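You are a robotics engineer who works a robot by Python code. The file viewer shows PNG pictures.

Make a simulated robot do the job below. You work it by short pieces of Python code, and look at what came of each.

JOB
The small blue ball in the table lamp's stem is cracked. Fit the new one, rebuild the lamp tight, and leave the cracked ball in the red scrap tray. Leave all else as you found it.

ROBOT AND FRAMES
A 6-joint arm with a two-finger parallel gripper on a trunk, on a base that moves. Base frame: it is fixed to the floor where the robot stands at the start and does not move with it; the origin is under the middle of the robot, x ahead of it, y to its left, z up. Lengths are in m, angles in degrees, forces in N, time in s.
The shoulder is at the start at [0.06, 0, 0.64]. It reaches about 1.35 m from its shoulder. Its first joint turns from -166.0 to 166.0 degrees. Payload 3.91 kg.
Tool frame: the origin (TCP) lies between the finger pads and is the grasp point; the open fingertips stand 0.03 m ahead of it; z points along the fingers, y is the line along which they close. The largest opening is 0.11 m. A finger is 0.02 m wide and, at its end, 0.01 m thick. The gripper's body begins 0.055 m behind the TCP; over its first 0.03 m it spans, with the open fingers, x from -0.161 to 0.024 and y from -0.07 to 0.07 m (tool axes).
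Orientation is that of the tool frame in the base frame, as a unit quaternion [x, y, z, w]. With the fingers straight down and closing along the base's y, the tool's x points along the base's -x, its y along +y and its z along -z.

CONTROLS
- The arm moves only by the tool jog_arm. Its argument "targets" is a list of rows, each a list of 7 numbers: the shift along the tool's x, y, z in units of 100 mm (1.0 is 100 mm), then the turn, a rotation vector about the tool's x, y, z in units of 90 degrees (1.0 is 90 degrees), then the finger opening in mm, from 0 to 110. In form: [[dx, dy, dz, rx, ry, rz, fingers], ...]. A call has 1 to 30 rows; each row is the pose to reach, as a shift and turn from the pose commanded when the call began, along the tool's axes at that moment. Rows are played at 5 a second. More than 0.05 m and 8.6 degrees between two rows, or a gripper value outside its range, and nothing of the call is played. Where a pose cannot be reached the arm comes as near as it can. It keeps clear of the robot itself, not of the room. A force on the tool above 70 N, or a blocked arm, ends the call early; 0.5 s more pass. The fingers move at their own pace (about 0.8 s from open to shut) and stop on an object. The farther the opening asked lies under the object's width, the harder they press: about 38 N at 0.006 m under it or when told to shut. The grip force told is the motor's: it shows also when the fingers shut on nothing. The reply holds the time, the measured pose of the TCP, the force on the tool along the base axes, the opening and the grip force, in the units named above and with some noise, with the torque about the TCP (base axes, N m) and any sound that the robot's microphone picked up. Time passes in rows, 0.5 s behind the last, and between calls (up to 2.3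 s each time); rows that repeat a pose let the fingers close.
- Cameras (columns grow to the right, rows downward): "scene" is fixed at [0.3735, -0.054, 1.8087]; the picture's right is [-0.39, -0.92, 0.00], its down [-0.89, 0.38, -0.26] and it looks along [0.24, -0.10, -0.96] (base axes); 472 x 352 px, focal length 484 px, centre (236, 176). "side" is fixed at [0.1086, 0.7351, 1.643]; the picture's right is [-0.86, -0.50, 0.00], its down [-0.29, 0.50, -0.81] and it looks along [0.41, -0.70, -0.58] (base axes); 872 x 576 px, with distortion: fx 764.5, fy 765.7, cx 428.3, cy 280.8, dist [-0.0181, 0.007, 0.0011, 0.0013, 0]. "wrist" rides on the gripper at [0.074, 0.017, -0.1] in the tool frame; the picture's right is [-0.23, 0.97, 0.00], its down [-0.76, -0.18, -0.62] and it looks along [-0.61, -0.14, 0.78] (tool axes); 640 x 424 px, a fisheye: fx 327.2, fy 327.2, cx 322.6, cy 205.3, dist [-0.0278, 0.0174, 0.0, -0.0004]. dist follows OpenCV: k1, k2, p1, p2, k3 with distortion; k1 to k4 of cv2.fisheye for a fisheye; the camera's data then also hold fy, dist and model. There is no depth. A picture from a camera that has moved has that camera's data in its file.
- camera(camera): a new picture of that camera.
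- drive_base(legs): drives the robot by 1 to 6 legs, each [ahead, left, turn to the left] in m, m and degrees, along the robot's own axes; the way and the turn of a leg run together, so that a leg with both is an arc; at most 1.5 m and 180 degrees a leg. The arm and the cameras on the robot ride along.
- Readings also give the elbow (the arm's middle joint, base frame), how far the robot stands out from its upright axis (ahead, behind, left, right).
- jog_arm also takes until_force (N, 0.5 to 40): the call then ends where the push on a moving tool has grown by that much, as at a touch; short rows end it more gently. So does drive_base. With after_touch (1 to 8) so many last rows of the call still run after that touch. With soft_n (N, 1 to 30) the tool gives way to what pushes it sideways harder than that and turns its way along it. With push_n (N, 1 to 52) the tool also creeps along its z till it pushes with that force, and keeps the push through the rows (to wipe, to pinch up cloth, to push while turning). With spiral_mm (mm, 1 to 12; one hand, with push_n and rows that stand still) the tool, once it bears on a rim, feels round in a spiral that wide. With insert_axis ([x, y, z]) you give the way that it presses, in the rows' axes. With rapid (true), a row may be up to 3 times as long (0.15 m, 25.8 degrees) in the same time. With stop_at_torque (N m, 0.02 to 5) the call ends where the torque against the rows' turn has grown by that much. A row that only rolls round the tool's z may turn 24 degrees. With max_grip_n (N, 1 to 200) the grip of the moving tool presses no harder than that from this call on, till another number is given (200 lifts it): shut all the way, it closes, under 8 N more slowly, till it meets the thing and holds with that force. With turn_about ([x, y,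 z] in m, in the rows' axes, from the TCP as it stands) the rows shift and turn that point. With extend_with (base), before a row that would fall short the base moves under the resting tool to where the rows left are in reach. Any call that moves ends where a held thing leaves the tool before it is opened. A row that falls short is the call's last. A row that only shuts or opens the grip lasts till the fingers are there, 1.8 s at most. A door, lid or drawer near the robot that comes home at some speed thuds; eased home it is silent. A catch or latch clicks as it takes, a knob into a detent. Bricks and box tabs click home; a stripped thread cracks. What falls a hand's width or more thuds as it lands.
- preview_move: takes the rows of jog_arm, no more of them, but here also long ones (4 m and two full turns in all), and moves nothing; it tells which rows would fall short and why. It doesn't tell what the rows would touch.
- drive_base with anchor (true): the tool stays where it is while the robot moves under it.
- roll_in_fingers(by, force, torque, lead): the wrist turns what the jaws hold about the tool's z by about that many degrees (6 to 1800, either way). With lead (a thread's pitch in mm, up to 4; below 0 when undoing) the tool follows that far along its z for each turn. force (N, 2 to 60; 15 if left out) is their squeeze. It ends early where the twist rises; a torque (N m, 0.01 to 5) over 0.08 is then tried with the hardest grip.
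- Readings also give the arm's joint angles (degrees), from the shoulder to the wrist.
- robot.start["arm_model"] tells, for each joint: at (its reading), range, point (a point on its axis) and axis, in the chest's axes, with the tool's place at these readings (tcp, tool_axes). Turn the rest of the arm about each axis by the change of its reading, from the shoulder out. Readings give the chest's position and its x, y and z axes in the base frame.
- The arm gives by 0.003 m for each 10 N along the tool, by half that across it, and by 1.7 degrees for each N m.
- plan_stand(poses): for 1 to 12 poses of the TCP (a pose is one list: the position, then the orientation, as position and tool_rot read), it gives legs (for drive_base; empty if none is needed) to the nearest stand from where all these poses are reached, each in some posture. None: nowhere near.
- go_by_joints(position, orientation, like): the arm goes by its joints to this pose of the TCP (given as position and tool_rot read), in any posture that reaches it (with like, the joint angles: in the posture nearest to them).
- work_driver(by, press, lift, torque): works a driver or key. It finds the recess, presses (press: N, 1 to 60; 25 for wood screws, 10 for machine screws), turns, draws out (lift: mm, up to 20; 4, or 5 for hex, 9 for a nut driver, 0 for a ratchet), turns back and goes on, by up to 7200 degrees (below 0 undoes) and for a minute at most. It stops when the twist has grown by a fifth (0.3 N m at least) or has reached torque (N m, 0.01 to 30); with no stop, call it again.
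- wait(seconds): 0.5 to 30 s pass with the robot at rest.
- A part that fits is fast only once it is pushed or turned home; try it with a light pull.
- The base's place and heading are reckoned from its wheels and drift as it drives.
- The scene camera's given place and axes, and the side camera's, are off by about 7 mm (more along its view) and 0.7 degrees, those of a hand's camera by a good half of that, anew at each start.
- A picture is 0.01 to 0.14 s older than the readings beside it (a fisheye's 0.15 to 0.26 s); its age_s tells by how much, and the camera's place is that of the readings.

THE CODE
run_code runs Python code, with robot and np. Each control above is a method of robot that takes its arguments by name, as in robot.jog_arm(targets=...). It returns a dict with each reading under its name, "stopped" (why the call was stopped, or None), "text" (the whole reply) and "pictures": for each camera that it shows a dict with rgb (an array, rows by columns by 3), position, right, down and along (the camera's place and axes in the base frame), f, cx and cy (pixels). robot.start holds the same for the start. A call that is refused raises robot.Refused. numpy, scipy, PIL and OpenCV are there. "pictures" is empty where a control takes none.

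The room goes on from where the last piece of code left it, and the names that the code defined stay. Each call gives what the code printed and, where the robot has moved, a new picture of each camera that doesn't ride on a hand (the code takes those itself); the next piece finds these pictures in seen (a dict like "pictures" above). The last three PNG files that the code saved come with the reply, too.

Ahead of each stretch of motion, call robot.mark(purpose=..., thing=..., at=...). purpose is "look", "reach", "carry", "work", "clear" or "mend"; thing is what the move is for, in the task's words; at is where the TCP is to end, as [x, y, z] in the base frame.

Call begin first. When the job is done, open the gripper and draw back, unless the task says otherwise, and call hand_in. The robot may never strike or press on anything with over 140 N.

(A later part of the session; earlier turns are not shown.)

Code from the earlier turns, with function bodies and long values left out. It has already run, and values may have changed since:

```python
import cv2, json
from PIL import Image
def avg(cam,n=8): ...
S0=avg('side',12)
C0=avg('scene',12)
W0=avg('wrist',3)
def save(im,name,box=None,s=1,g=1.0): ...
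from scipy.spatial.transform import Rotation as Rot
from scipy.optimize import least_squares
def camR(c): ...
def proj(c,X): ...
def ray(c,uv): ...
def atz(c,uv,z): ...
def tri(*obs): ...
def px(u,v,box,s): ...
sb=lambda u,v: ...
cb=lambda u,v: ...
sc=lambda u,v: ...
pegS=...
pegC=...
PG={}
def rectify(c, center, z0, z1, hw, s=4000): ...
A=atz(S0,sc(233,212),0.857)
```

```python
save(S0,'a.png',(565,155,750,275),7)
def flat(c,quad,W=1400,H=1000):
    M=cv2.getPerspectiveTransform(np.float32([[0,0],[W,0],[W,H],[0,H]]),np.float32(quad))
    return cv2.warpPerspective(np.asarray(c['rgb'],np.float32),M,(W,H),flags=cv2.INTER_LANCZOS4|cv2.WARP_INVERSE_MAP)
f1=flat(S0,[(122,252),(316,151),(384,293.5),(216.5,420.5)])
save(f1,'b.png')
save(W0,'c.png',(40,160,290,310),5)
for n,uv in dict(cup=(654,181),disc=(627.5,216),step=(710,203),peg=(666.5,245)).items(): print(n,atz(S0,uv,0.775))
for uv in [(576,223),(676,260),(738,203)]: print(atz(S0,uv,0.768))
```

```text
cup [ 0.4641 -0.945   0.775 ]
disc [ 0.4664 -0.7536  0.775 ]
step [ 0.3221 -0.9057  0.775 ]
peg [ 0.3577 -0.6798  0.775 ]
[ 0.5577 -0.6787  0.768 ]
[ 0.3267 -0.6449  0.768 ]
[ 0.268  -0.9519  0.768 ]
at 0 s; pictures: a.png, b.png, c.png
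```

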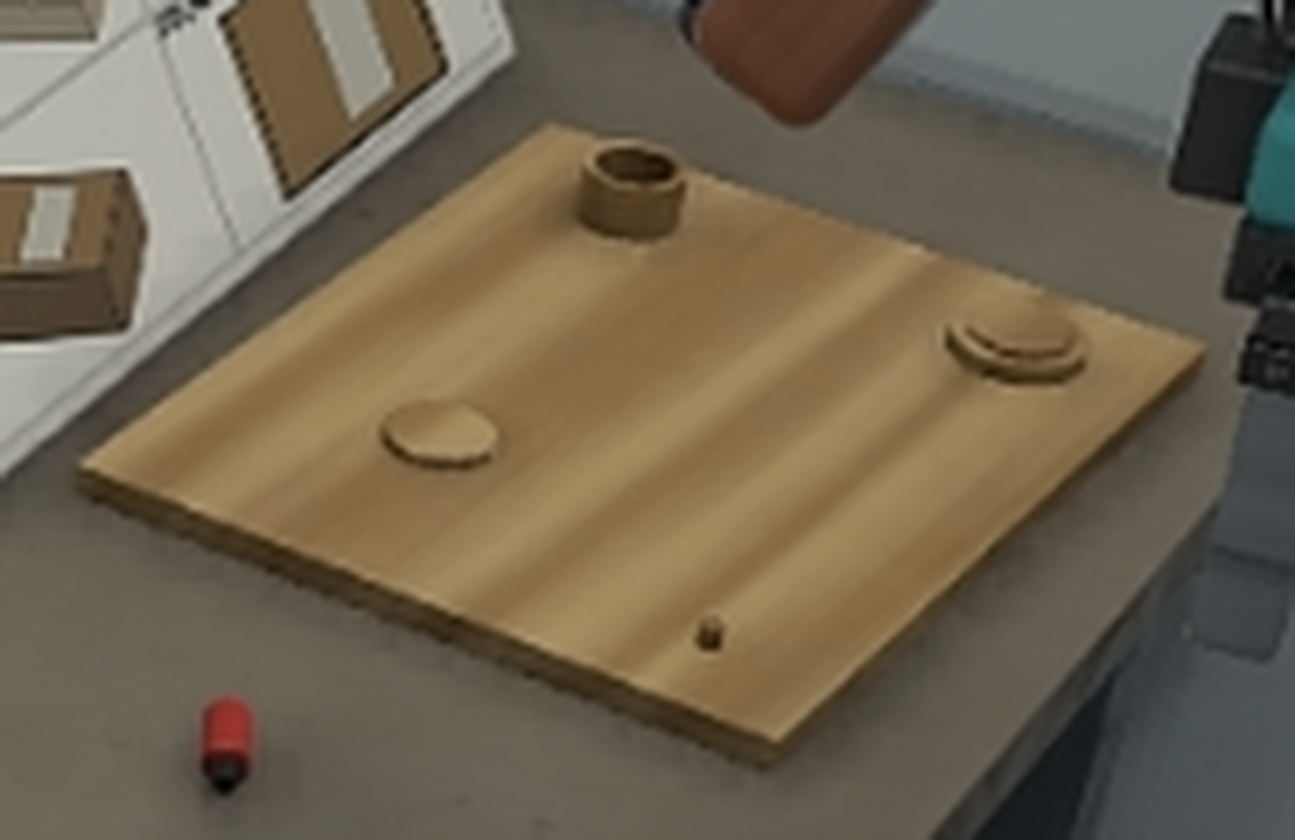

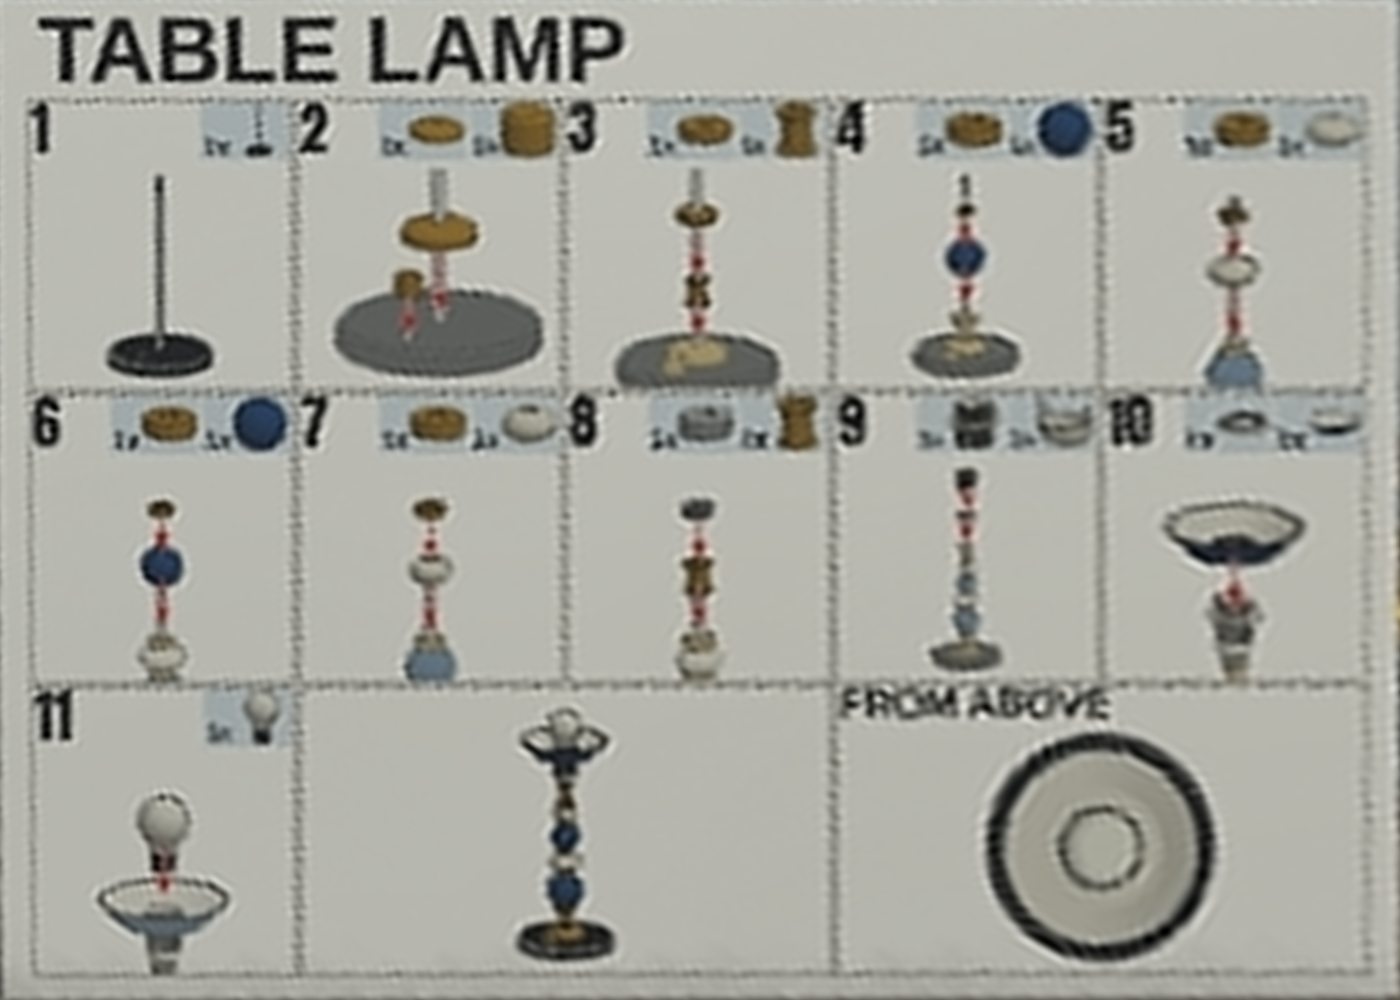

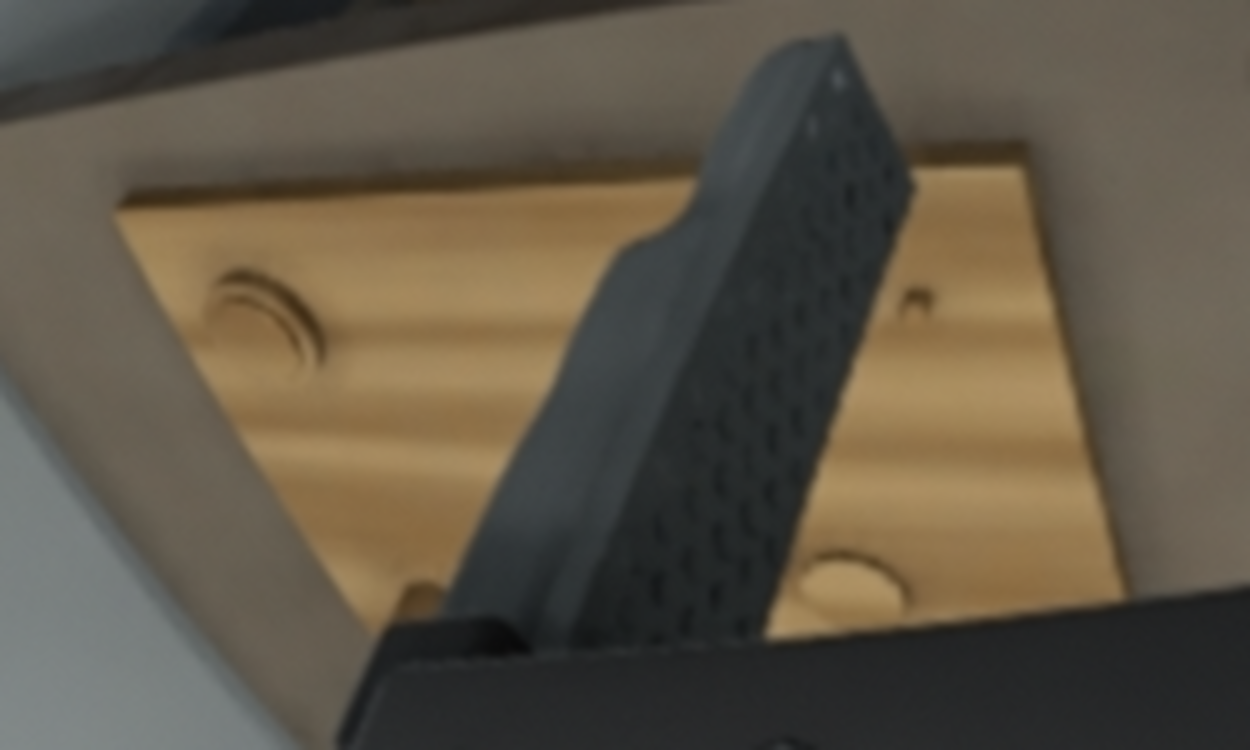

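```python
for uv in [(290,310),(380,281),(470,255),(160,352)]: print('edge C',atz(C0,uv,0.762))
for uv in [(440,575),(560,432),(700,280)]: print('edge S',atz(S0,uv,0.762))
for uv in [(16,187),(150,165),(320,142),(600,135)]: print('edge W',atz(W0,uv,0.762))
print('wall C',[atz(C0,uv,0.762) for uv in [(2,66),(235,10)]])
print('wall S',[atz(S0,uv,0.762) for uv in [(0,420),(140,338),(375,198),(420,171)]])
print('side wall',[atz(S0,uv,0.762) for uv in [(655,152),(730,178)]])
print('leg',tri((S0,(677,420)),(W0,(185,75))))
print('shelf',tri((S0,(673,378)),(W0,(172,93))))
print('card top right',atz(S0,(316,151),1.019), 'mailer', atz(S0,(554,230),0.76), atz(C0,(432.5,122),0.76))
def quat(R): return Rot.from_matrix(R).as_quat()
def Rdown(yaw,tilt=0):
    # yaw: heading (deg) of the tool's -x (copper camera side); tilt: fingers lean toward that heading
    R0=np.array([[-1,0,0],[0,1,0],[0,0,-1.]])
    return Rot.from_euler('z',yaw,degrees=True).as_matrix()@Rot.from_euler('y',-tilt,degrees=True).as_matrix()@R0
print(Rdown(0,45))
poses=[[0.92,-0.375,1.22,*quat(Rdown(100))],[0.92,-0.375,0.95,*quat(Rdown(0,45))],[0.464,-0.945,0.86,*quat(Rdown(0))],[0.45,-0.07,0.80,*quat(Rdown(0))]]
r=robot.plan_stand(poses=poses); print(r['text'])
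save(S0,'a.png',(480,240,872,576),3)
save(C0,'b.png',None,3)
```

```text
edge C [ 0.3267 -0.1565  0.762 ]
edge C [ 0.3057 -0.3567  0.762 ]
edge C [ 0.2786 -0.5599  0.762 ]
edge C [0.3556 0.1222 0.762 ]
edge S [0.3898 0.2246 0.762 ]
edge S [ 0.3516 -0.0862  0.762 ]
edge S [ 0.2671 -0.6075  0.762 ]
edge W [ 0.206  -1.0627  0.762 ]
edge W [ 0.2545 -0.7499  0.762 ]
edge W [ 0.2803 -0.536   0.762 ]
edge W [ 0.3331 -0.1452  0.762 ]
wall C [array([1.1081, 0.2418, 0.762 ]), array([ 1.0307, -0.3313,  0.762 ])]
wall S [array([1.1293, 0.3404, 0.762 ]), array([1.0921, 0.0833, 0.762 ]), array([ 1.0087, -0.557 ,  0.762 ]), array([ 0.9875, -0.7272,  0.762 ])]
side wall [array([ 0.5144, -1.1284,  0.762 ]), array([ 0.313 , -1.0805,  0.762 ])]
leg (array([ 0.2814, -1.0458, -0.0294]), array([0.0034, 0.0034]))
shelf (array([ 0.3114, -1.042 ,  0.1222]), array([0.0136, 0.0136]))
card top right [ 0.9383 -0.2724  1.019 ] mailer [ 0.5926 -0.6393  0.76  ] [ 0.5788 -0.6369  0.76  ]
[[-0.7071  0.      0.7071]
 [ 0.      1.      0.    ]
 [-0.7071  0.     -0.7071]]
legs: None
at 0 s; pictures: scene, side, a.png, b.png
```

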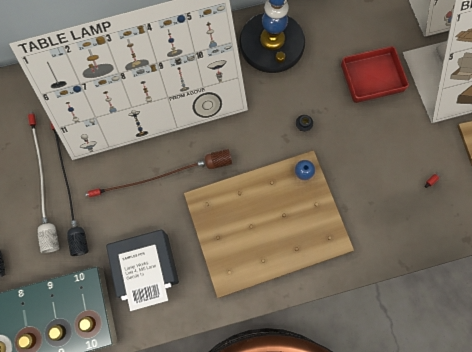

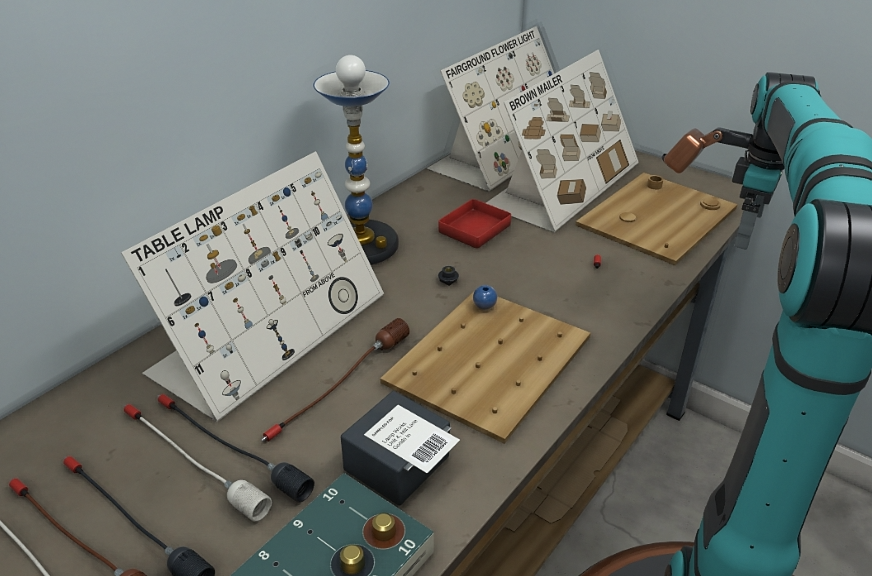

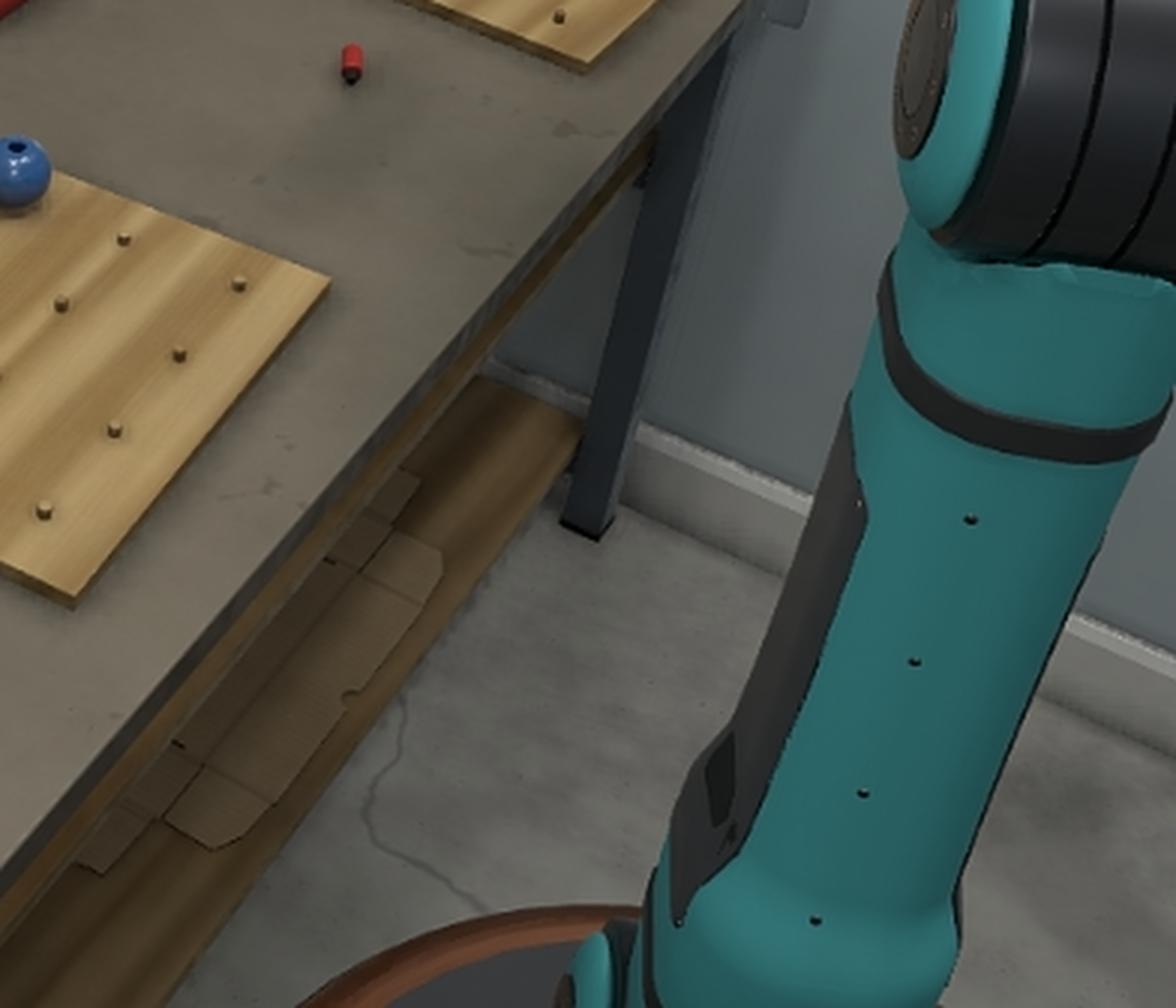

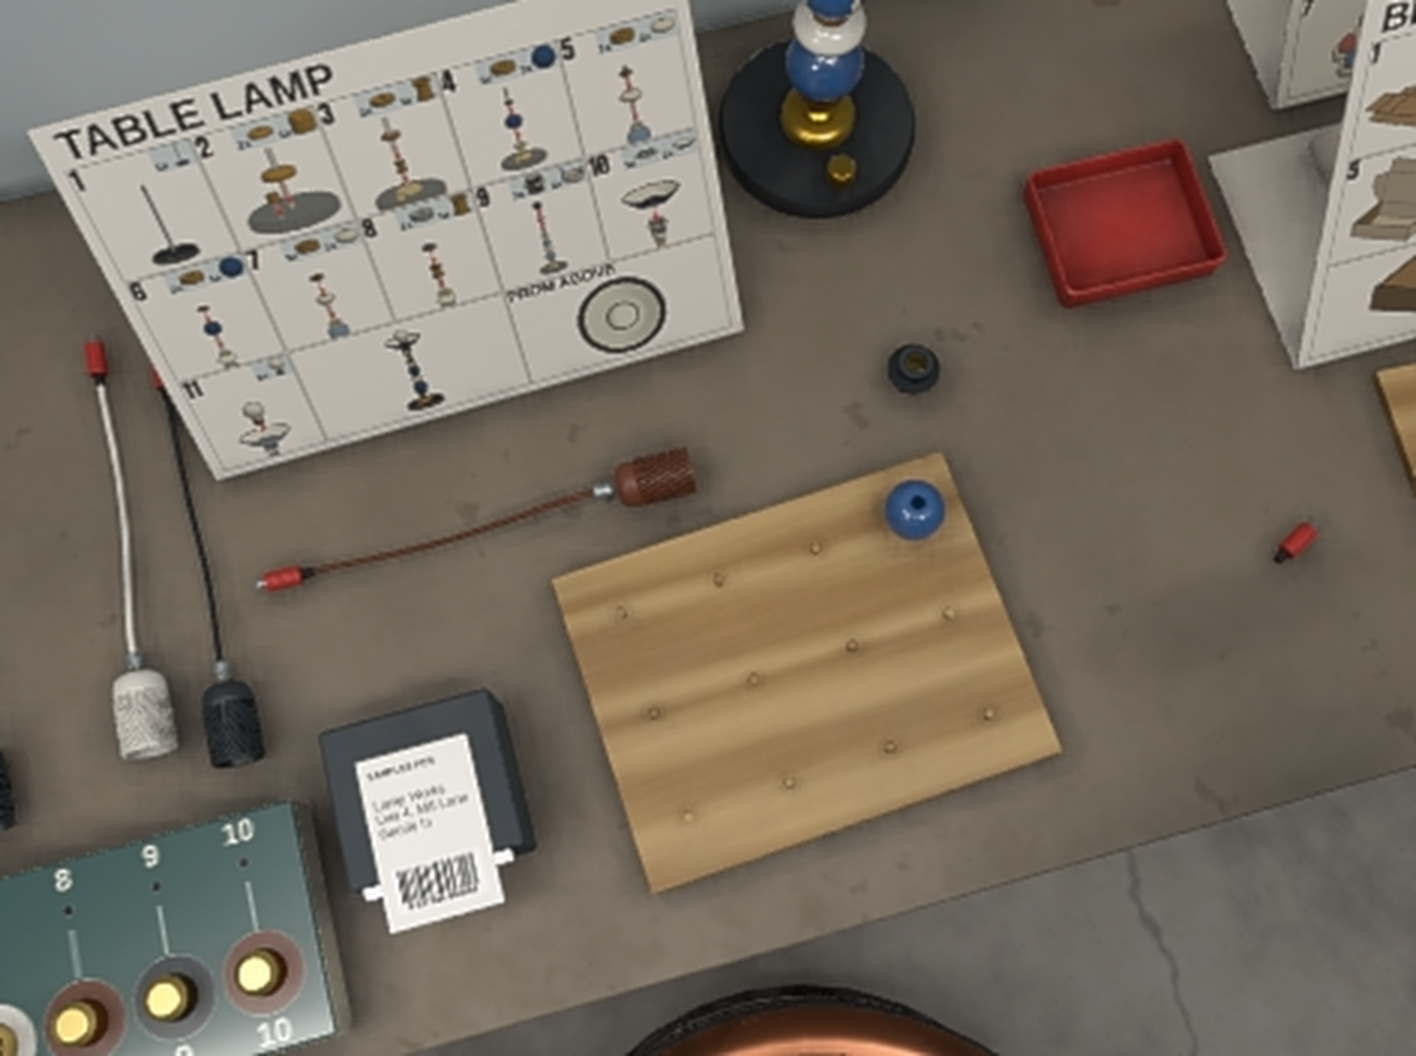

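```python
AM=robot.start['arm_model']; CH=np.array(robot.start['chest position']); CA=np.array(robot.start['chest axes']).T
JI=[0,1,3,4,5,6]
def fk(q,pts=False):
    T=np.eye(4); out=[]
    for k,i in enumerate(JI):
        a=np.array(AM['axis'][i]); a=a/np.linalg.norm(a); p=np.array(AM['point'][i])
        out.append(CH+CA@(T[:3,:3]@p+T[:3,3]))
        R=Rot.from_rotvec(a*np.radians(q[k]-AM['at'][i])).as_matrix()
        M=np.eye(4); M[:3,:3]=R; M[:3,3]=p-R@p; T=T@M
    p=CH+CA@(T[:3,:3]@np.array(AM['tcp'])+T[:3,3]); R=CA@T[:3,:3]@np.array(AM['tool_axes']).T
    return (p,R,out) if pts else (p,R)
LO=np.array([AM['range'][i][0] for i in JI]); HI=np.array([AM['range'][i][1] for i in JI])
def ik(p,R,q0=None,lim=False):
    if q0 is None: q0=[-np.degrees(np.arctan2(p[1],p[0]-0.06)),15,90,0,60,0]
    def f(q):
        a,B=fk(q); return np.r_[(a-p)*10,Rot.from_matrix(B@R.T).as_rotvec()]
    r=least_squares(f,np.clip(q0,LO+.01,HI-.01),bounds=(LO,HI)) if lim else least_squares(f,q0)
    return r.x,np.linalg.norm(r.fun)
print(fk([75.6,-6.4,106.2,0,80.1,-75.5],True))
for p in [(0.82,0,1.16),(0.86,0,1.16),(0.88,0,1.16),(0.86,0,1.18),(0.52,-0.48,1.16),(0.52,-0.48,1.22),(0.52,-0.48,1.24)]:
    print(p,ik(np.array(p),Rdown(np.degrees(np.arctan2(p[1],p[0]-0.06)))))
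n=np.array([0.9923,-0.124,0])
for z in (0.1,0.15,0.2):
    print(z,[round(float(atz(S0,uv,z)@n),3) for uv in [(668,392),(620,470),(565,565)]],[round(float(atz(W0,uv,z)@n),3) for uv in [(200,87),(300,72),(420,66),(560,76)]])
# side wall from its foot, then the room corner
a=atz(S0,(700,412),0); b=atz(S0,(860,500),0); print(a,b)
t=np.array([0.124,0.9923,0]); d=ray(S0,(524,10)); 
for off in (a@t,a@t-0.015):
    X=S0['position']+d*(off-S0['position']@t)/(d@t); print('corner',X,X@n)
print('lamp n',np.array([0.92,-0.375,0])@n)
L=[robot.camera(camera='wrist')['pictures']['wrist'] for i in range(6)]
print(np.array([np.r_[l['position'],l['along']] for l in L]))
save(S0,'a.png',(400,0,700,200),4,0.8)
# copper camera corners in plane y=-0.512
for uv in [(650+113/4,60+450/4),(650+52/4,60+388/4),(650+182/4,60+273/4),(650+270/4,60+300/4),(650+333/4,60+488/4),(650+365/4,60+752/4)]:
    d=ray(S0,uv); print([S0['position']+d*(y-S0['position'][1])/d[1]-np.array(robot.start['position']) for y in (-0.512+0.055,-0.512+0.02,-0.512)])
```

```text
(array([ 0.1912, -0.5105,  0.9819]), array([[-1.    ,  0.0017,  0.0005],
       [ 0.0017,  1.    , -0.0018],
       [-0.0005, -0.0018, -1.    ]]), [array([0.06  , 0.0002, 0.4901]), array([0.06  , 0.0003, 0.6401]), array([0.055 , 0.0198, 1.2343]), array([ 0.0999, -0.155 ,  1.2501]), array([ 0.1911, -0.5101,  1.1869]), array([ 0.1911, -0.5103,  1.1169])])
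(0.82, 0, 1.16) (array([  0.0212,  19.5333,  55.989 ,  -0.0003, 104.4842,  -0.0182]), np.float64(4.018437128495124e-08))
(0.86, 0, 1.16) (array([  0.02  ,  24.8576,  47.901 ,  -0.0001, 107.2479,  -0.0169]), np.float64(1.0160816273506314e-13))
(0.88, 0, 1.16) (array([  0.0194,  27.8625,  43.0858,   0.0001, 109.0582,  -0.0163]), np.float64(2.932841804213695e-12))
(0.86, 0, 1.18) (array([  0.02  ,  26.1573,  43.5571,   0.0002, 110.2922,  -0.0168]), np.float64(4.757430763115521e-12))
(0.52, -0.48, 1.16) (array([ 46.2379,   8.7231,  70.7029,  -0.0006, 100.5806,  -0.0162]), np.float64(1.1645081514808834e-09))
(0.52, -0.48, 1.22) (array([ 46.2378,  10.9825,  61.1767,  -0.    , 107.8473,  -0.0159]), np.float64(1.0002855144065877e-07))
(0.52, -0.48, 1.24) (array([ 46.2378,  12.0046,  57.5377,   0.0002, 110.4642,  -0.0157]), np.float64(1.2509714520368196e-13))
0.1 [0.447, 0.428, 0.404] [0.431, 0.436, 0.442, 0.455]
0.15 [0.433, 0.415, 0.392] [0.418, 0.423, 0.429, 0.441]
0.2 [0.419, 0.402, 0.379] [0.405, 0.41, 0.415, 0.427]
[ 0.2312 -1.0827  0.    ] [-0.2185 -0.9703  0.    ]
corner [ 0.9293 -1.17    1.0548] 1.0672245688485933
corner [ 0.9362 -1.1859  1.0499] 1.0760354027494694
lamp n 0.9594159999999999
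[[ 0.1197 -0.4957  1.0809  0.6068 -0.1416 -0.7822]
 [ 0.1197 -0.4957  1.0809  0.6068 -0.1416 -0.7822]
 [ 0.1197 -0.4957  1.0809  0.6068 -0.1416 -0.7822]
 [ 0.1197 -0.4957  1.0809  0.6068 -0.1416 -0.7822]
 [ 0.1197 -0.4957  1.0809  0.6068 -0.1416 -0.7822]
 [ 0.1197 -0.4957  1.0809  0.6068 -0.1416 -0.7822]]
[array([0.1306, 0.0552, 0.0722]), array([0.1369, 0.0202, 0.0549]), array([0.1406, 0.0002, 0.045 ])]
[array([0.16  , 0.0552, 0.0932]), array([0.1672, 0.0202, 0.0765]), array([0.1713, 0.0002, 0.0669])]
[array([0.1184, 0.0552, 0.1542]), array([0.1244, 0.0202, 0.1392]), array([0.1278, 0.0002, 0.1307])]
[array([0.0832, 0.0552, 0.1508]), array([0.0882, 0.0202, 0.1357]), array([0.091 , 0.0002, 0.1272])]
[array([0.0428, 0.0552, 0.0783]), array([0.0465, 0.0202, 0.0612]), array([0.0487, 0.0002, 0.0514])]
[array([ 0.0042,  0.0552, -0.0356]), array([ 0.0068,  0.0202, -0.0561]), array([ 0.0083,  0.0002, -0.0678])]
at 0 s; pictures: a.png
```

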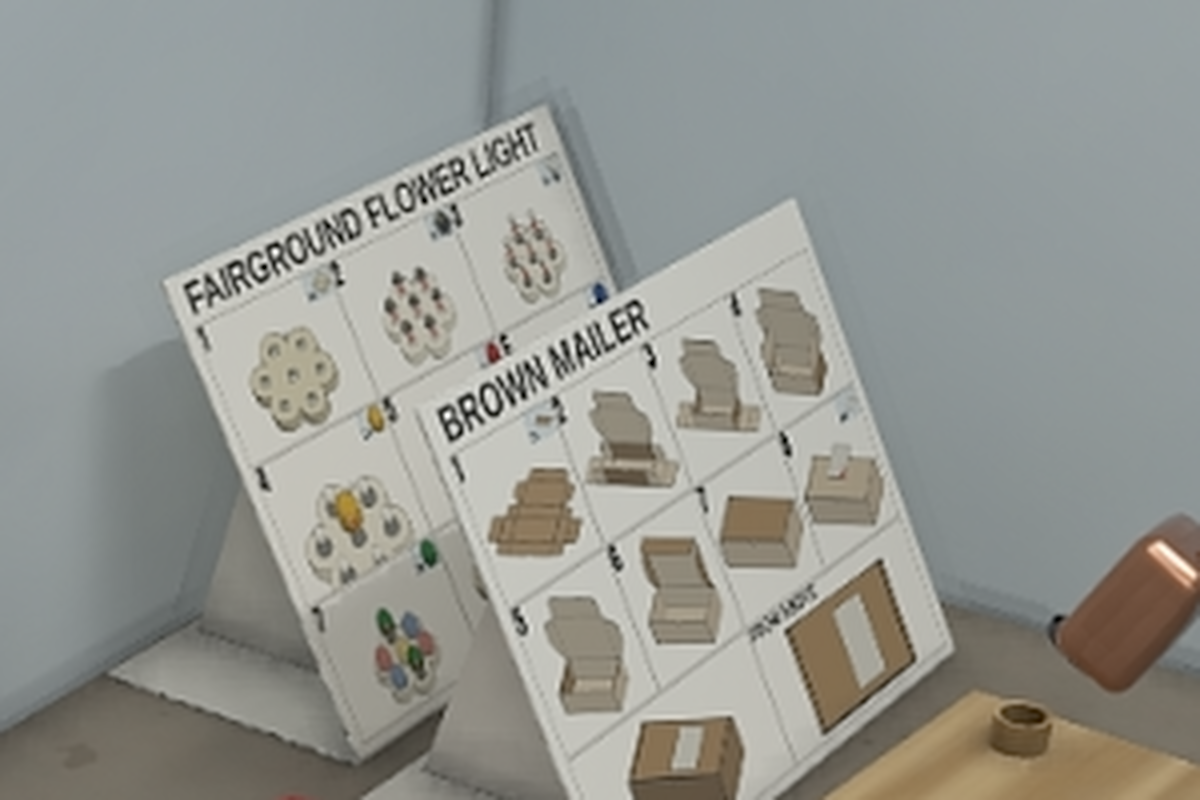

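```python
from scipy.spatial.transform import Slerp
ST=dict(p=np.array(robot.start['position'],float),R=Rot.from_quat(robot.start['tool_rot']).as_matrix(),g=110.0,last=robot.start)
LOG=[]
def meas(r): return np.array(r['position'],float),Rot.from_quat(r['tool_rot']).as_matrix()
def sync(r):
    ST['p'],ST['R']=meas(r); ST['last']=r
def brief(r):
    p,R=meas(r)
    print('t',r['t'],'stop:',r['stopped'],'| p',p,'dp mm',np.round((p-ST['p'])*1000,1),'dR',np.round(np.degrees(Rot.from_matrix(R@ST['R'].T).as_rotvec()),2),'| F',r['force'],'T',r['wrist_torque'],'| w',r['gripper_width'],r['gripper_force'],'| q',r['joint angles'])
    ex=[l for l in r['text'].split('\n') if l.split(':')[0] not in ('t','position','tool_rot','force','wrist_torque','gripper_width','gripper_force','joint angles','elbow','robot x, y, heading','stands out','chest position','chest axes')]
    if ex: print('   ',ex)
def torows(seq):
    return [[*(ST['R'].T@(p-ST['p'])/0.1),*(np.degrees(Rot.from_matrix(ST['R'].T@R).as_rotvec())/90),float(g)] for p,R,g in seq]
def play(seq,**kw):
    rows=[[float(x) for x in r] for r in torows(seq)]
    r=robot.jog_arm(targets=rows,**kw)
    ST['g']=seq[-1][2]; ST['last']=r
    if r['stopped'] or any(k in kw for k in('push_n','soft_n','spiral_mm')): 
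        ST['p'],ST['R']=seq[-1][0].copy(),seq[-1][1].copy(); brief(r); sync(r)
    else:
        ST['p'],ST['R']=seq[-1][0].copy(),seq[-1][1].copy(); brief(r)
    LOG.append({k:v for k,v in r.items() if k!='pictures'})
    return r
def retime(D,acc=0.016,wmax=8.0):
    # D: dense list of (p,R,g,vmax per row)
    P=np.array([d[0] for d in D]); Rs=Rot.from_matrix([d[1] for d in D])
    dp=np.linalg.norm(np.diff(P,axis=0),axis=1); da=np.degrees((Rs[1:]*Rs[:-1].inv()).magnitude())
    ds=np.maximum(np.maximum(dp,da*0.046/wmax),1e-7)
    v=np.array([d[3] for d in D],float); v[0]=0; v[-1]=0
    for i in range(1,len(v)): v[i]=min(v[i],np.sqrt(v[i-1]**2+2*acc*ds[i-1]))
    for i in range(len(v)-2,-1,-1): v[i]=min(v[i],np.sqrt(v[i+1]**2+2*acc*ds[i]))
    t=np.r_[0,np.cumsum(2*ds/np.maximum(v[1:]+v[:-1],1e-6))]
    N=max(1,int(np.ceil(t[-1]))); ts=np.minimum(np.arange(1,N+1)*t[-1]/N,t[-1]); sl=Slerp(t,Rs)
    return [(np.array([np.interp(x,t,P[:,k]) for k in range(3)]),sl(x).as_matrix(),D[min(np.searchsorted(t,x),len(D)-1)][2]) for x in ts]
def W(p,R=None,g=None,v=0.046,b=0.0): return dict(p=np.array(p,float),R=R,g=g,v=v,b=b)
def path(wps,acc=0.016):
    K=[W(ST['p'],ST['R'],ST['g'])]
    for w in wps:
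        w=dict(w)
        if w['R'] is None: w['R']=K[-1]['R']
        if w['g'] is None: w['g']=K[-1]['g']
        K.append(w)
    def mix(a,b,u): return a[0]+(b[0]-a[0])*u, Rot.from_rotvec(Rot.from_matrix(b[1]@a[1].T).as_rotvec()*u).as_matrix()@a[1]
    X=[(k['p'],k['R']) for k in K]; Ls=[max(np.linalg.norm(X[i+1][0]-X[i][0]),1e-6) for i in range(len(K)-1)]
    D=[(X[0][0],X[0][1],K[1]['g'],K[1]['v'])]; u0=0
    for i in range(1,len(K)):
        lastw=i==len(K)-1
        u1=1 if lastw else 1-min(K[i]['b']/Ls[i-1],1-u0)
        if u1>u0+1e-9:
            for u in np.linspace(u0,u1,31)[1:]: D.append((*mix(X[i-1],X[i],u),K[i]['g'],K[i]['v']))
        if not lastw:
            u0=min(K[i]['b']/Ls[i],0.5 if i<len(K)-2 and K[i+1]['b']>0 else 0.9)
            if K[i]['b']>0:
                a=mix(X[i-1],X[i],u1); c=mix(X[i],X[i+1],u0)
                for u in np.linspace(0,1,21)[1:]:
                    j=i if u<0.5 else i+1
                    D.append((*mix(mix(a,X[i],u),mix(X[i],c,u),u),K[j]['g'],min(K[j]['v'],max(0.012,np.sqrt(1.5*acc*K[i]['b'])))))
    return retime(D,acc)
def go(wps,acc=0.016,hold=0,**kw):
    s=path(wps,acc); s=s+[s[-1]]*hold
    while len(s)>30: play(s[:30],**kw); s=s[30:]
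    return play(s,**kw)
def qnow(): return np.array([ST['last']['joint angles'][i] for i in JI])
def jpath(p,R,g,acc=0.016,q1=None):
    q0,_=ik(ST['p'],ST['R'],qnow())
    q1,e=ik(np.array(p,float),R,q1); assert e<1e-3
    return retime([(*fk(q0+(q1-q0)*u),g,0.046) for u in np.linspace(0,1,80)],acc),q1
def rad(p): return np.degrees(np.arctan2(p[1],p[0]-0.06))
pm=np.array([0.47,-0.36,1.02])
s,q1=jpath(pm,Rdown(rad(pm),28),70); print(len(s),q1); print(np.array([x[0] for x in s]))
print(robot.preview_move(targets=torows(s))['text'])
robot.mark(purpose='reach',thing='table lamp',at=[0.90,-0.367,1.022])
r=play(s)
W1=avg('wrist',5); S1=avg('side',6); C1=avg('scene',6); R1=r
save(W1,'a.png',None,2)
```

```text
10 [ 41.316  -14.0477 111.5384   0.0158  54.5159  -0.0366]
[[ 0.2014 -0.5106  0.9812]
 [ 0.2243 -0.5053  0.983 ]
 [ 0.2616 -0.4942  0.9863]
 [ 0.3039 -0.4779  0.9908]
 [ 0.3445 -0.4579  0.9961]
 [ 0.383  -0.4344  1.002 ]
 [ 0.4192 -0.4076  1.0086]
 [ 0.4482 -0.382   1.0147]
 [ 0.4647 -0.3657  1.0186]
 [ 0.47   -0.36    1.02  ]]
every row is in reach
t 3.5 stop: None | p [ 0.4688 -0.3574  1.0185] dp mm [-1.2  2.6 -1.5] dR [-0.09  0.32 -0.06] | F [0.2, 0.0, 0.0] T [0.0, 0.0, 0.03] | w 0.07 0.1 | q [41.1, -14.4, 0.0, 111.7, -0.3, 54.7, 0.1]
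    ["joints allow a turn about the tool's z of: [170.0, -170.0]"]
at 3 s; pictures: scene, side, a.png
```

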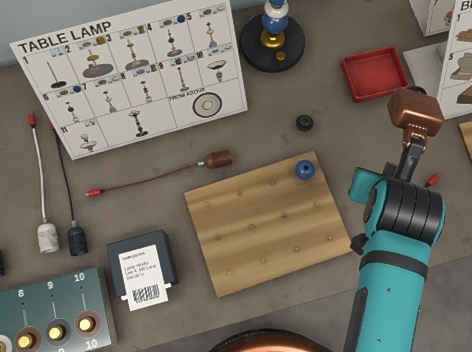

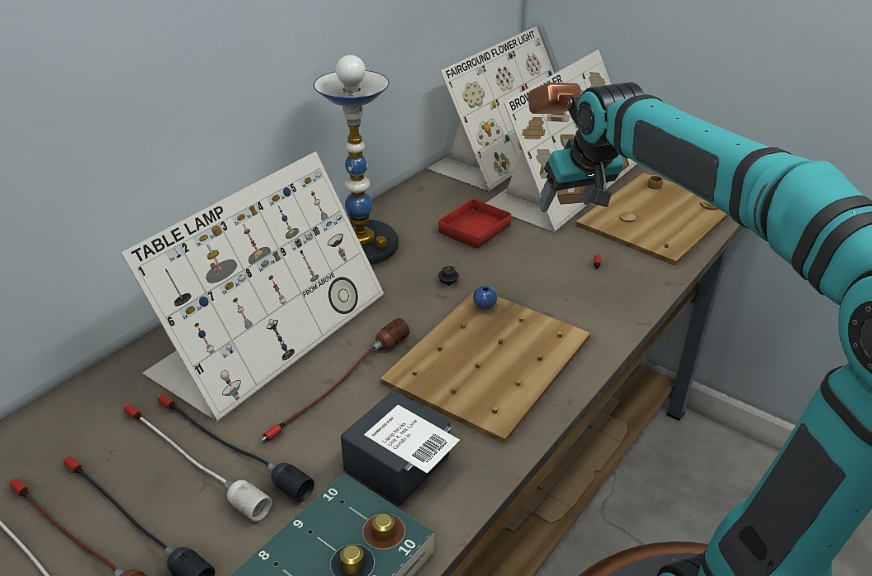

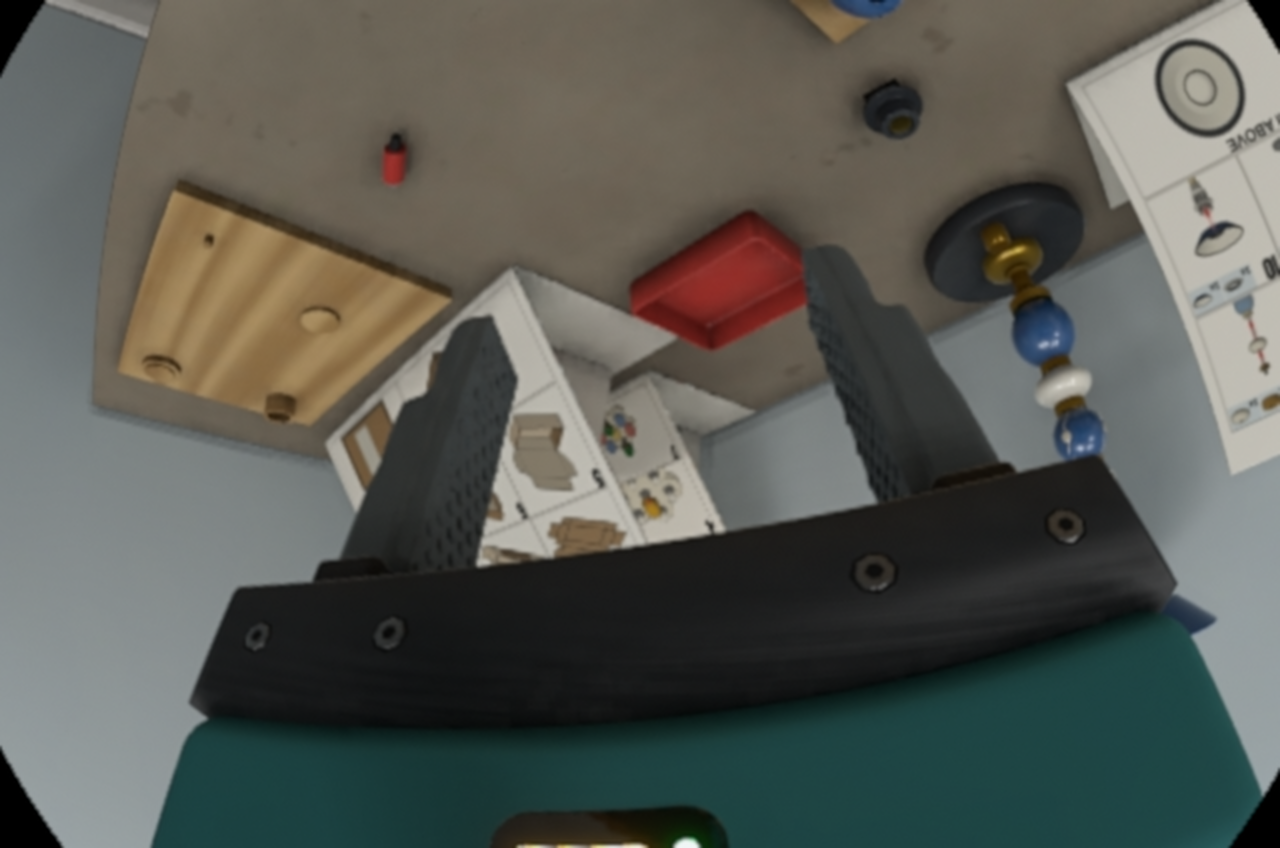

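```python
c0=robot.start['pictures']['wrist']; p0,R0=meas(robot.start)
MR=R0.T@camR(c0); MP=R0.T@(c0['position']-p0); print(MP,MR)
def tcp_of(c): 
    R=camR(c)@MR.T; return c['position']-R@MP,R
p,R=tcp_of(W1); print(p,p-ST['p'],np.degrees(Rot.from_matrix(R@ST['R'].T).as_rotvec()))
print(R1['text'])
def montage(items,name,h=14,s=8,cols=6):
    # items: (img dict, uv, label); the tile centre is uv (rounded)
    tiles=[]
    for c,uv,lab in items:
        a=np.asarray(c['rgb'],np.float32); n=2*h*s
        M=np.float32([[1/s,0,uv[0]-h],[0,1/s,uv[1]-h]])
        t=cv2.warpAffine(a,M,(n,n),flags=cv2.INTER_LANCZOS4|cv2.WARP_INVERSE_MAP)
        lo,hi=np.percentile(t,[0.5,99.5]); t=np.clip((t-lo)/(hi-lo+1e-6),0,1)**0.8*255
        t=np.ascontiguousarray(t.astype(np.uint8)); m=h*s
        for d in (-1,1):
            cv2.line(t,(m+d*4,m),(m+d*12,m),(0,255,0),1); cv2.line(t,(m,m+d*4),(m,m+d*12),(0,255,0),1)
        cv2.putText(t,lab,(3,14),0,0.5,(255,0,255),1); t[0]=0; t[:,0]=0; tiles.append(t)
    while len(tiles)%cols: tiles.append(np.zeros_like(tiles[0]))
    Image.fromarray(np.vstack([np.hstack(tiles[i:i+cols]) for i in range(0,len(tiles),cols)])).save(name)
def tips(c,w):
    p,R=tcp_of(c); return [p+R@np.array([x,y*w/2,0.03]) for y in(-1,1) for x in (0.01,-0.01)]
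montage([(c,proj(c,X),'%d'%i) for c,w in((W0,.1101),(W1,.07)) for i,X in enumerate(tips(c,w))],'a.png',h=20,s=8,cols=4)
save(S1,'b.png',(515,70,645,230),7,0.8)
save(C1,'c.png',(330,70,472,270),5,0.8)
```

```text
[ 0.0738  0.0165 -0.1003] [[-0.2278 -0.7628 -0.6052]
 [ 0.9737 -0.1785 -0.1416]
 [-0.     -0.6215  0.7834]]
[ 0.4713 -0.3568  1.0198] [ 0.0013  0.0032 -0.0002] [-0.2208  0.0626  0.1254]
t: 3.5
position: [0.4688, -0.3574, 1.0185]
tool_rot: [0.342, 0.908, -0.087, 0.224]
force: [0.2, 0.0, 0.0]
wrist_torque: [0.0, 0.0, 0.03]
gripper_width: 0.07
gripper_force: 0.1
joint angles: [41.1, -14.4, 0.0, 111.7, -0.3, 54.7, 0.1]
elbow: [-0.0185, 0.0686, 1.2249]
joints allow a turn about the tool's z of: [170.0, -170.0]
robot x, y, heading: [-0.0021, 0.0008, -0.2]
stands out: [0.578, 0.305, 0.305, 0.448]
chest position: [0.0613, -0.0011, 0.6398]
chest axes: [[1.0, 0.0, -0.0016], [0.0, 1.0, 0.0006], [0.0016, -0.0006, 1.0]]
at 3 s; pictures: a.png, b.png, c.png
```

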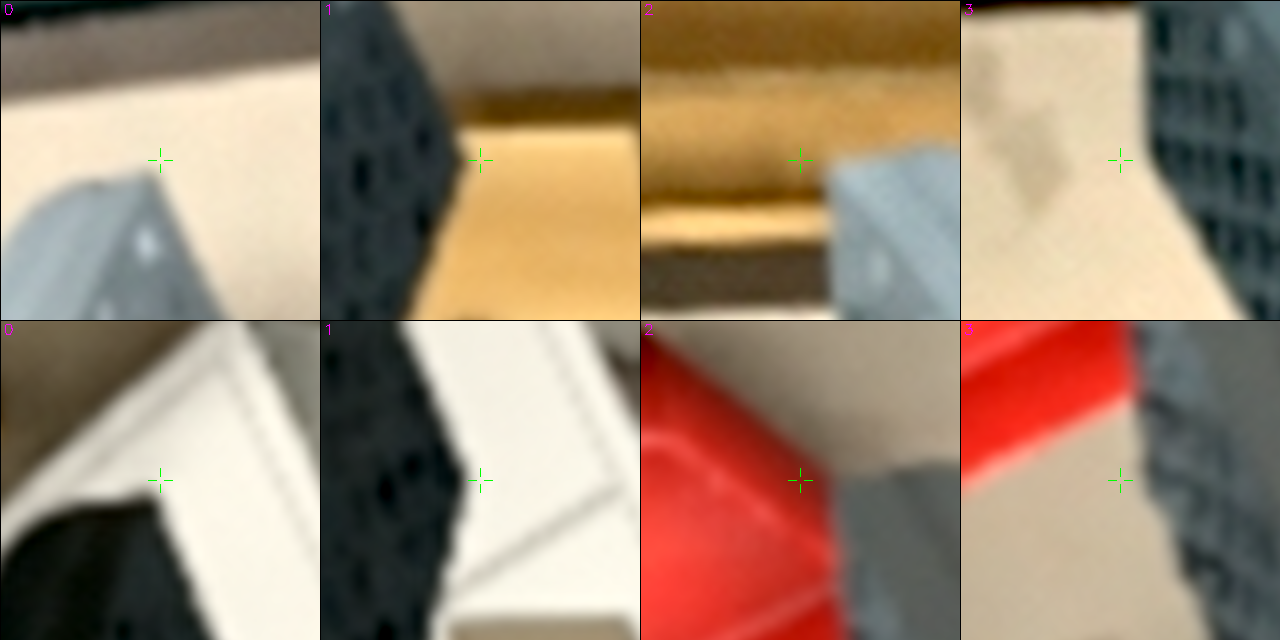

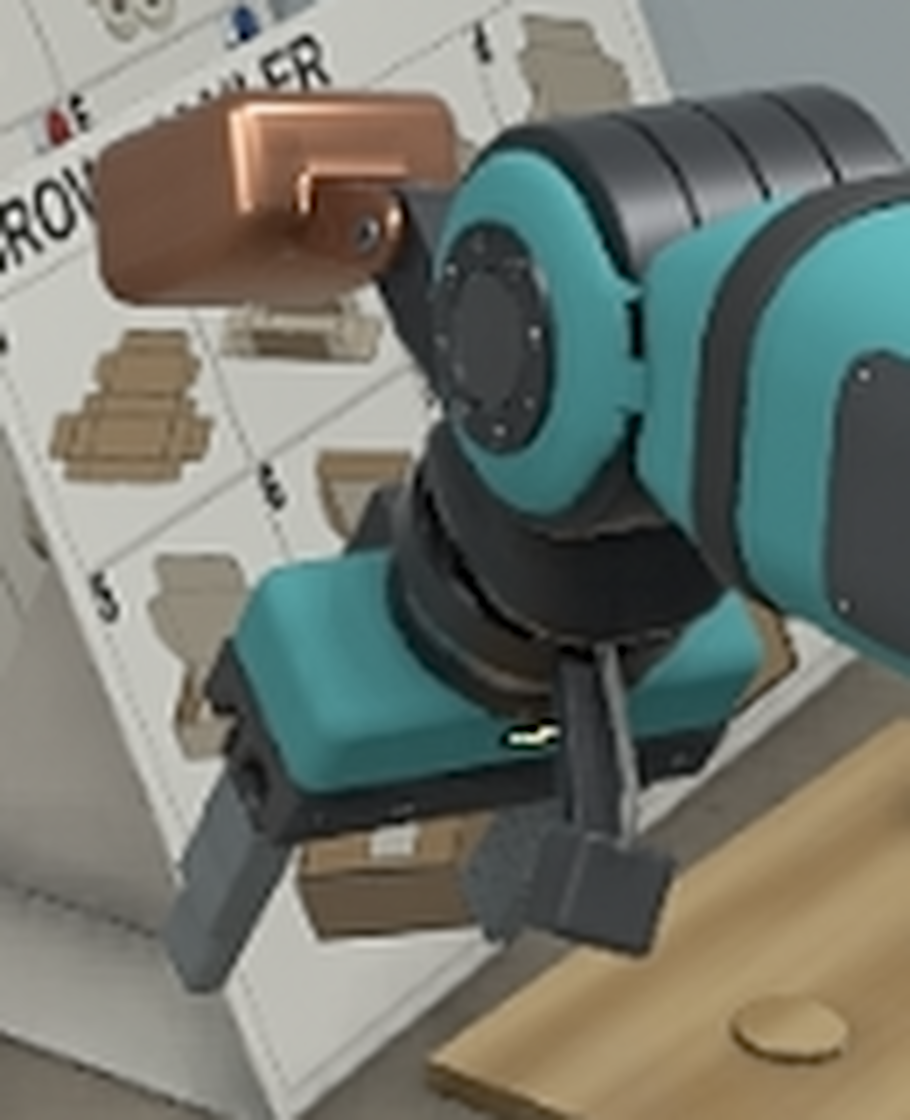

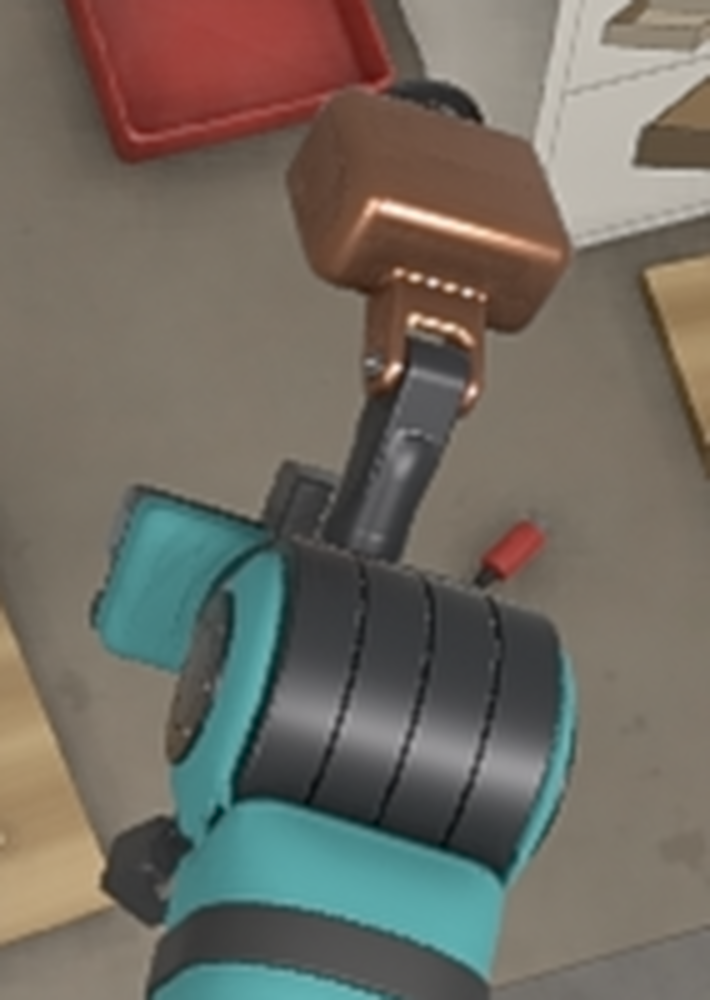

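```python
for i in range(3):
    c=robot.camera(camera='wrist')['pictures']['wrist']; print(tcp_of(c)[0],c['position'],c['along'],c['age_s'])
r=robot.wait(seconds=0.5); brief(r)
c=robot.camera(camera='wrist')['pictures']['wrist']; print(tcp_of(c)[0],c['position'],c['along'],c['age_s'])
print(proj(c,meas(r)[0]), meas(r)[1].T@(c['position']-meas(r)[0]))
OBS={ # name: {img: uv}
 'b1_fr':dict(S0=sb(1101,365),C0=cb(735,1001)),
 'b1_fl':dict(S0=sb(675,895),C0=cb(192,1190),W0=(637,171)),
 'b1_bl':dict(S0=sb(53,596),C0=cb(56,773)),
 'b1_br':dict(C0=cb(575,604),W1=(419,20.5)),
 'black':dict(S0=sb(393,48),C0=cb(541,483),W1=(450.5,62)),
 'card_br':dict(S0=sc(383,742),C0=cb(311,439),W1=(533.5,41.5)),
 'card_tr':dict(S0=(315.5,151),W1=(616.5,237)),
 'mail_bl':dict(S0=(554,230),C0=(432.5,122),W1=(256,134)),
 'mail_foot':dict(C0=cb(932,211),W1=(338,169)),
 'fair_bl':dict(S0=sc(1014,127),C0=cb(1020,145),W1=(324.5,186)),
 'b2_bl':dict(S0=(576,221.3),C0=cb(1156,495),W1=(225.5,148.5)),
 'b2_fl':dict(S0=(676,260.3),W0=(244.5,192.7),W1=(87,95)),
 'b2_fr':dict(S0=(737,204),W0=(63.5,201.5),W1=(59.5,186)),
 'disc':dict(S0=(627.7,216),W0=(210.5,278),W1=(159.5,160.3)),
 'speg':dict(S0=(666,244.3),W0=(223,221),W1=(104,120.3)),
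 'cupst':dict(S0=(655,178),W1=(140,207)),
 'plug':dict(S0=(597,258.5),C0=cb(1052,719),W0=(330,259.5),W1=(197,83.5)),
 'bigball':dict(S0=sc(233,212),C0=cb(421,85),W1=(521.5,166.5)),
 'white':dict(S0=sc(227,88),C0=cb(426,35),W1=(531.5,193)),
}
IM=dict(S0=S0,C0=C0,W0=W0,W1=W1)
items=[(IM[k],np.array(uv,float),n+' '+k) for n,d in OBS.items() for k,uv in d.items()]
print(len(items))
montage(items[:28],'a.png',h=12,s=8,cols=7); montage(items[28:],'b.png',h=16,s=6,cols=7)
```

```text
[ 0.4713 -0.3568  1.0198] [ 0.3977 -0.2703  1.0735] [ 0.5856 -0.7019 -0.4055] 0.226
[ 0.4713 -0.3568  1.0198] [ 0.3977 -0.2703  1.0735] [ 0.5856 -0.7019 -0.4055] 0.226
[ 0.4713 -0.3568  1.0198] [ 0.3977 -0.2703  1.0735] [ 0.5856 -0.7019 -0.4055] 0.226
t 4.0 stop: None | p [ 0.4688 -0.3574  1.0187] dp mm [-1.2  2.6 -1.3] dR [-0.09  0.32 -0.06] | F [0.2, -0.8, 0.1] T [-0.01, 0.02, -0.01] | w 0.07 0.0 | q [41.1, -14.4, 0.0, 111.7, -0.3, 54.7, 0.1]
    ['mean force: [-0.13, 0.04, -0.33]']
[ 0.4713 -0.3569  1.02  ] [ 0.3977 -0.2704  1.0737] [ 0.5855 -0.702  -0.4055] 0.238
[318.2832 193.3744] [ 0.0723  0.0181 -0.1005]
52
at 4 s; pictures: scene, side, a.png, b.png
```

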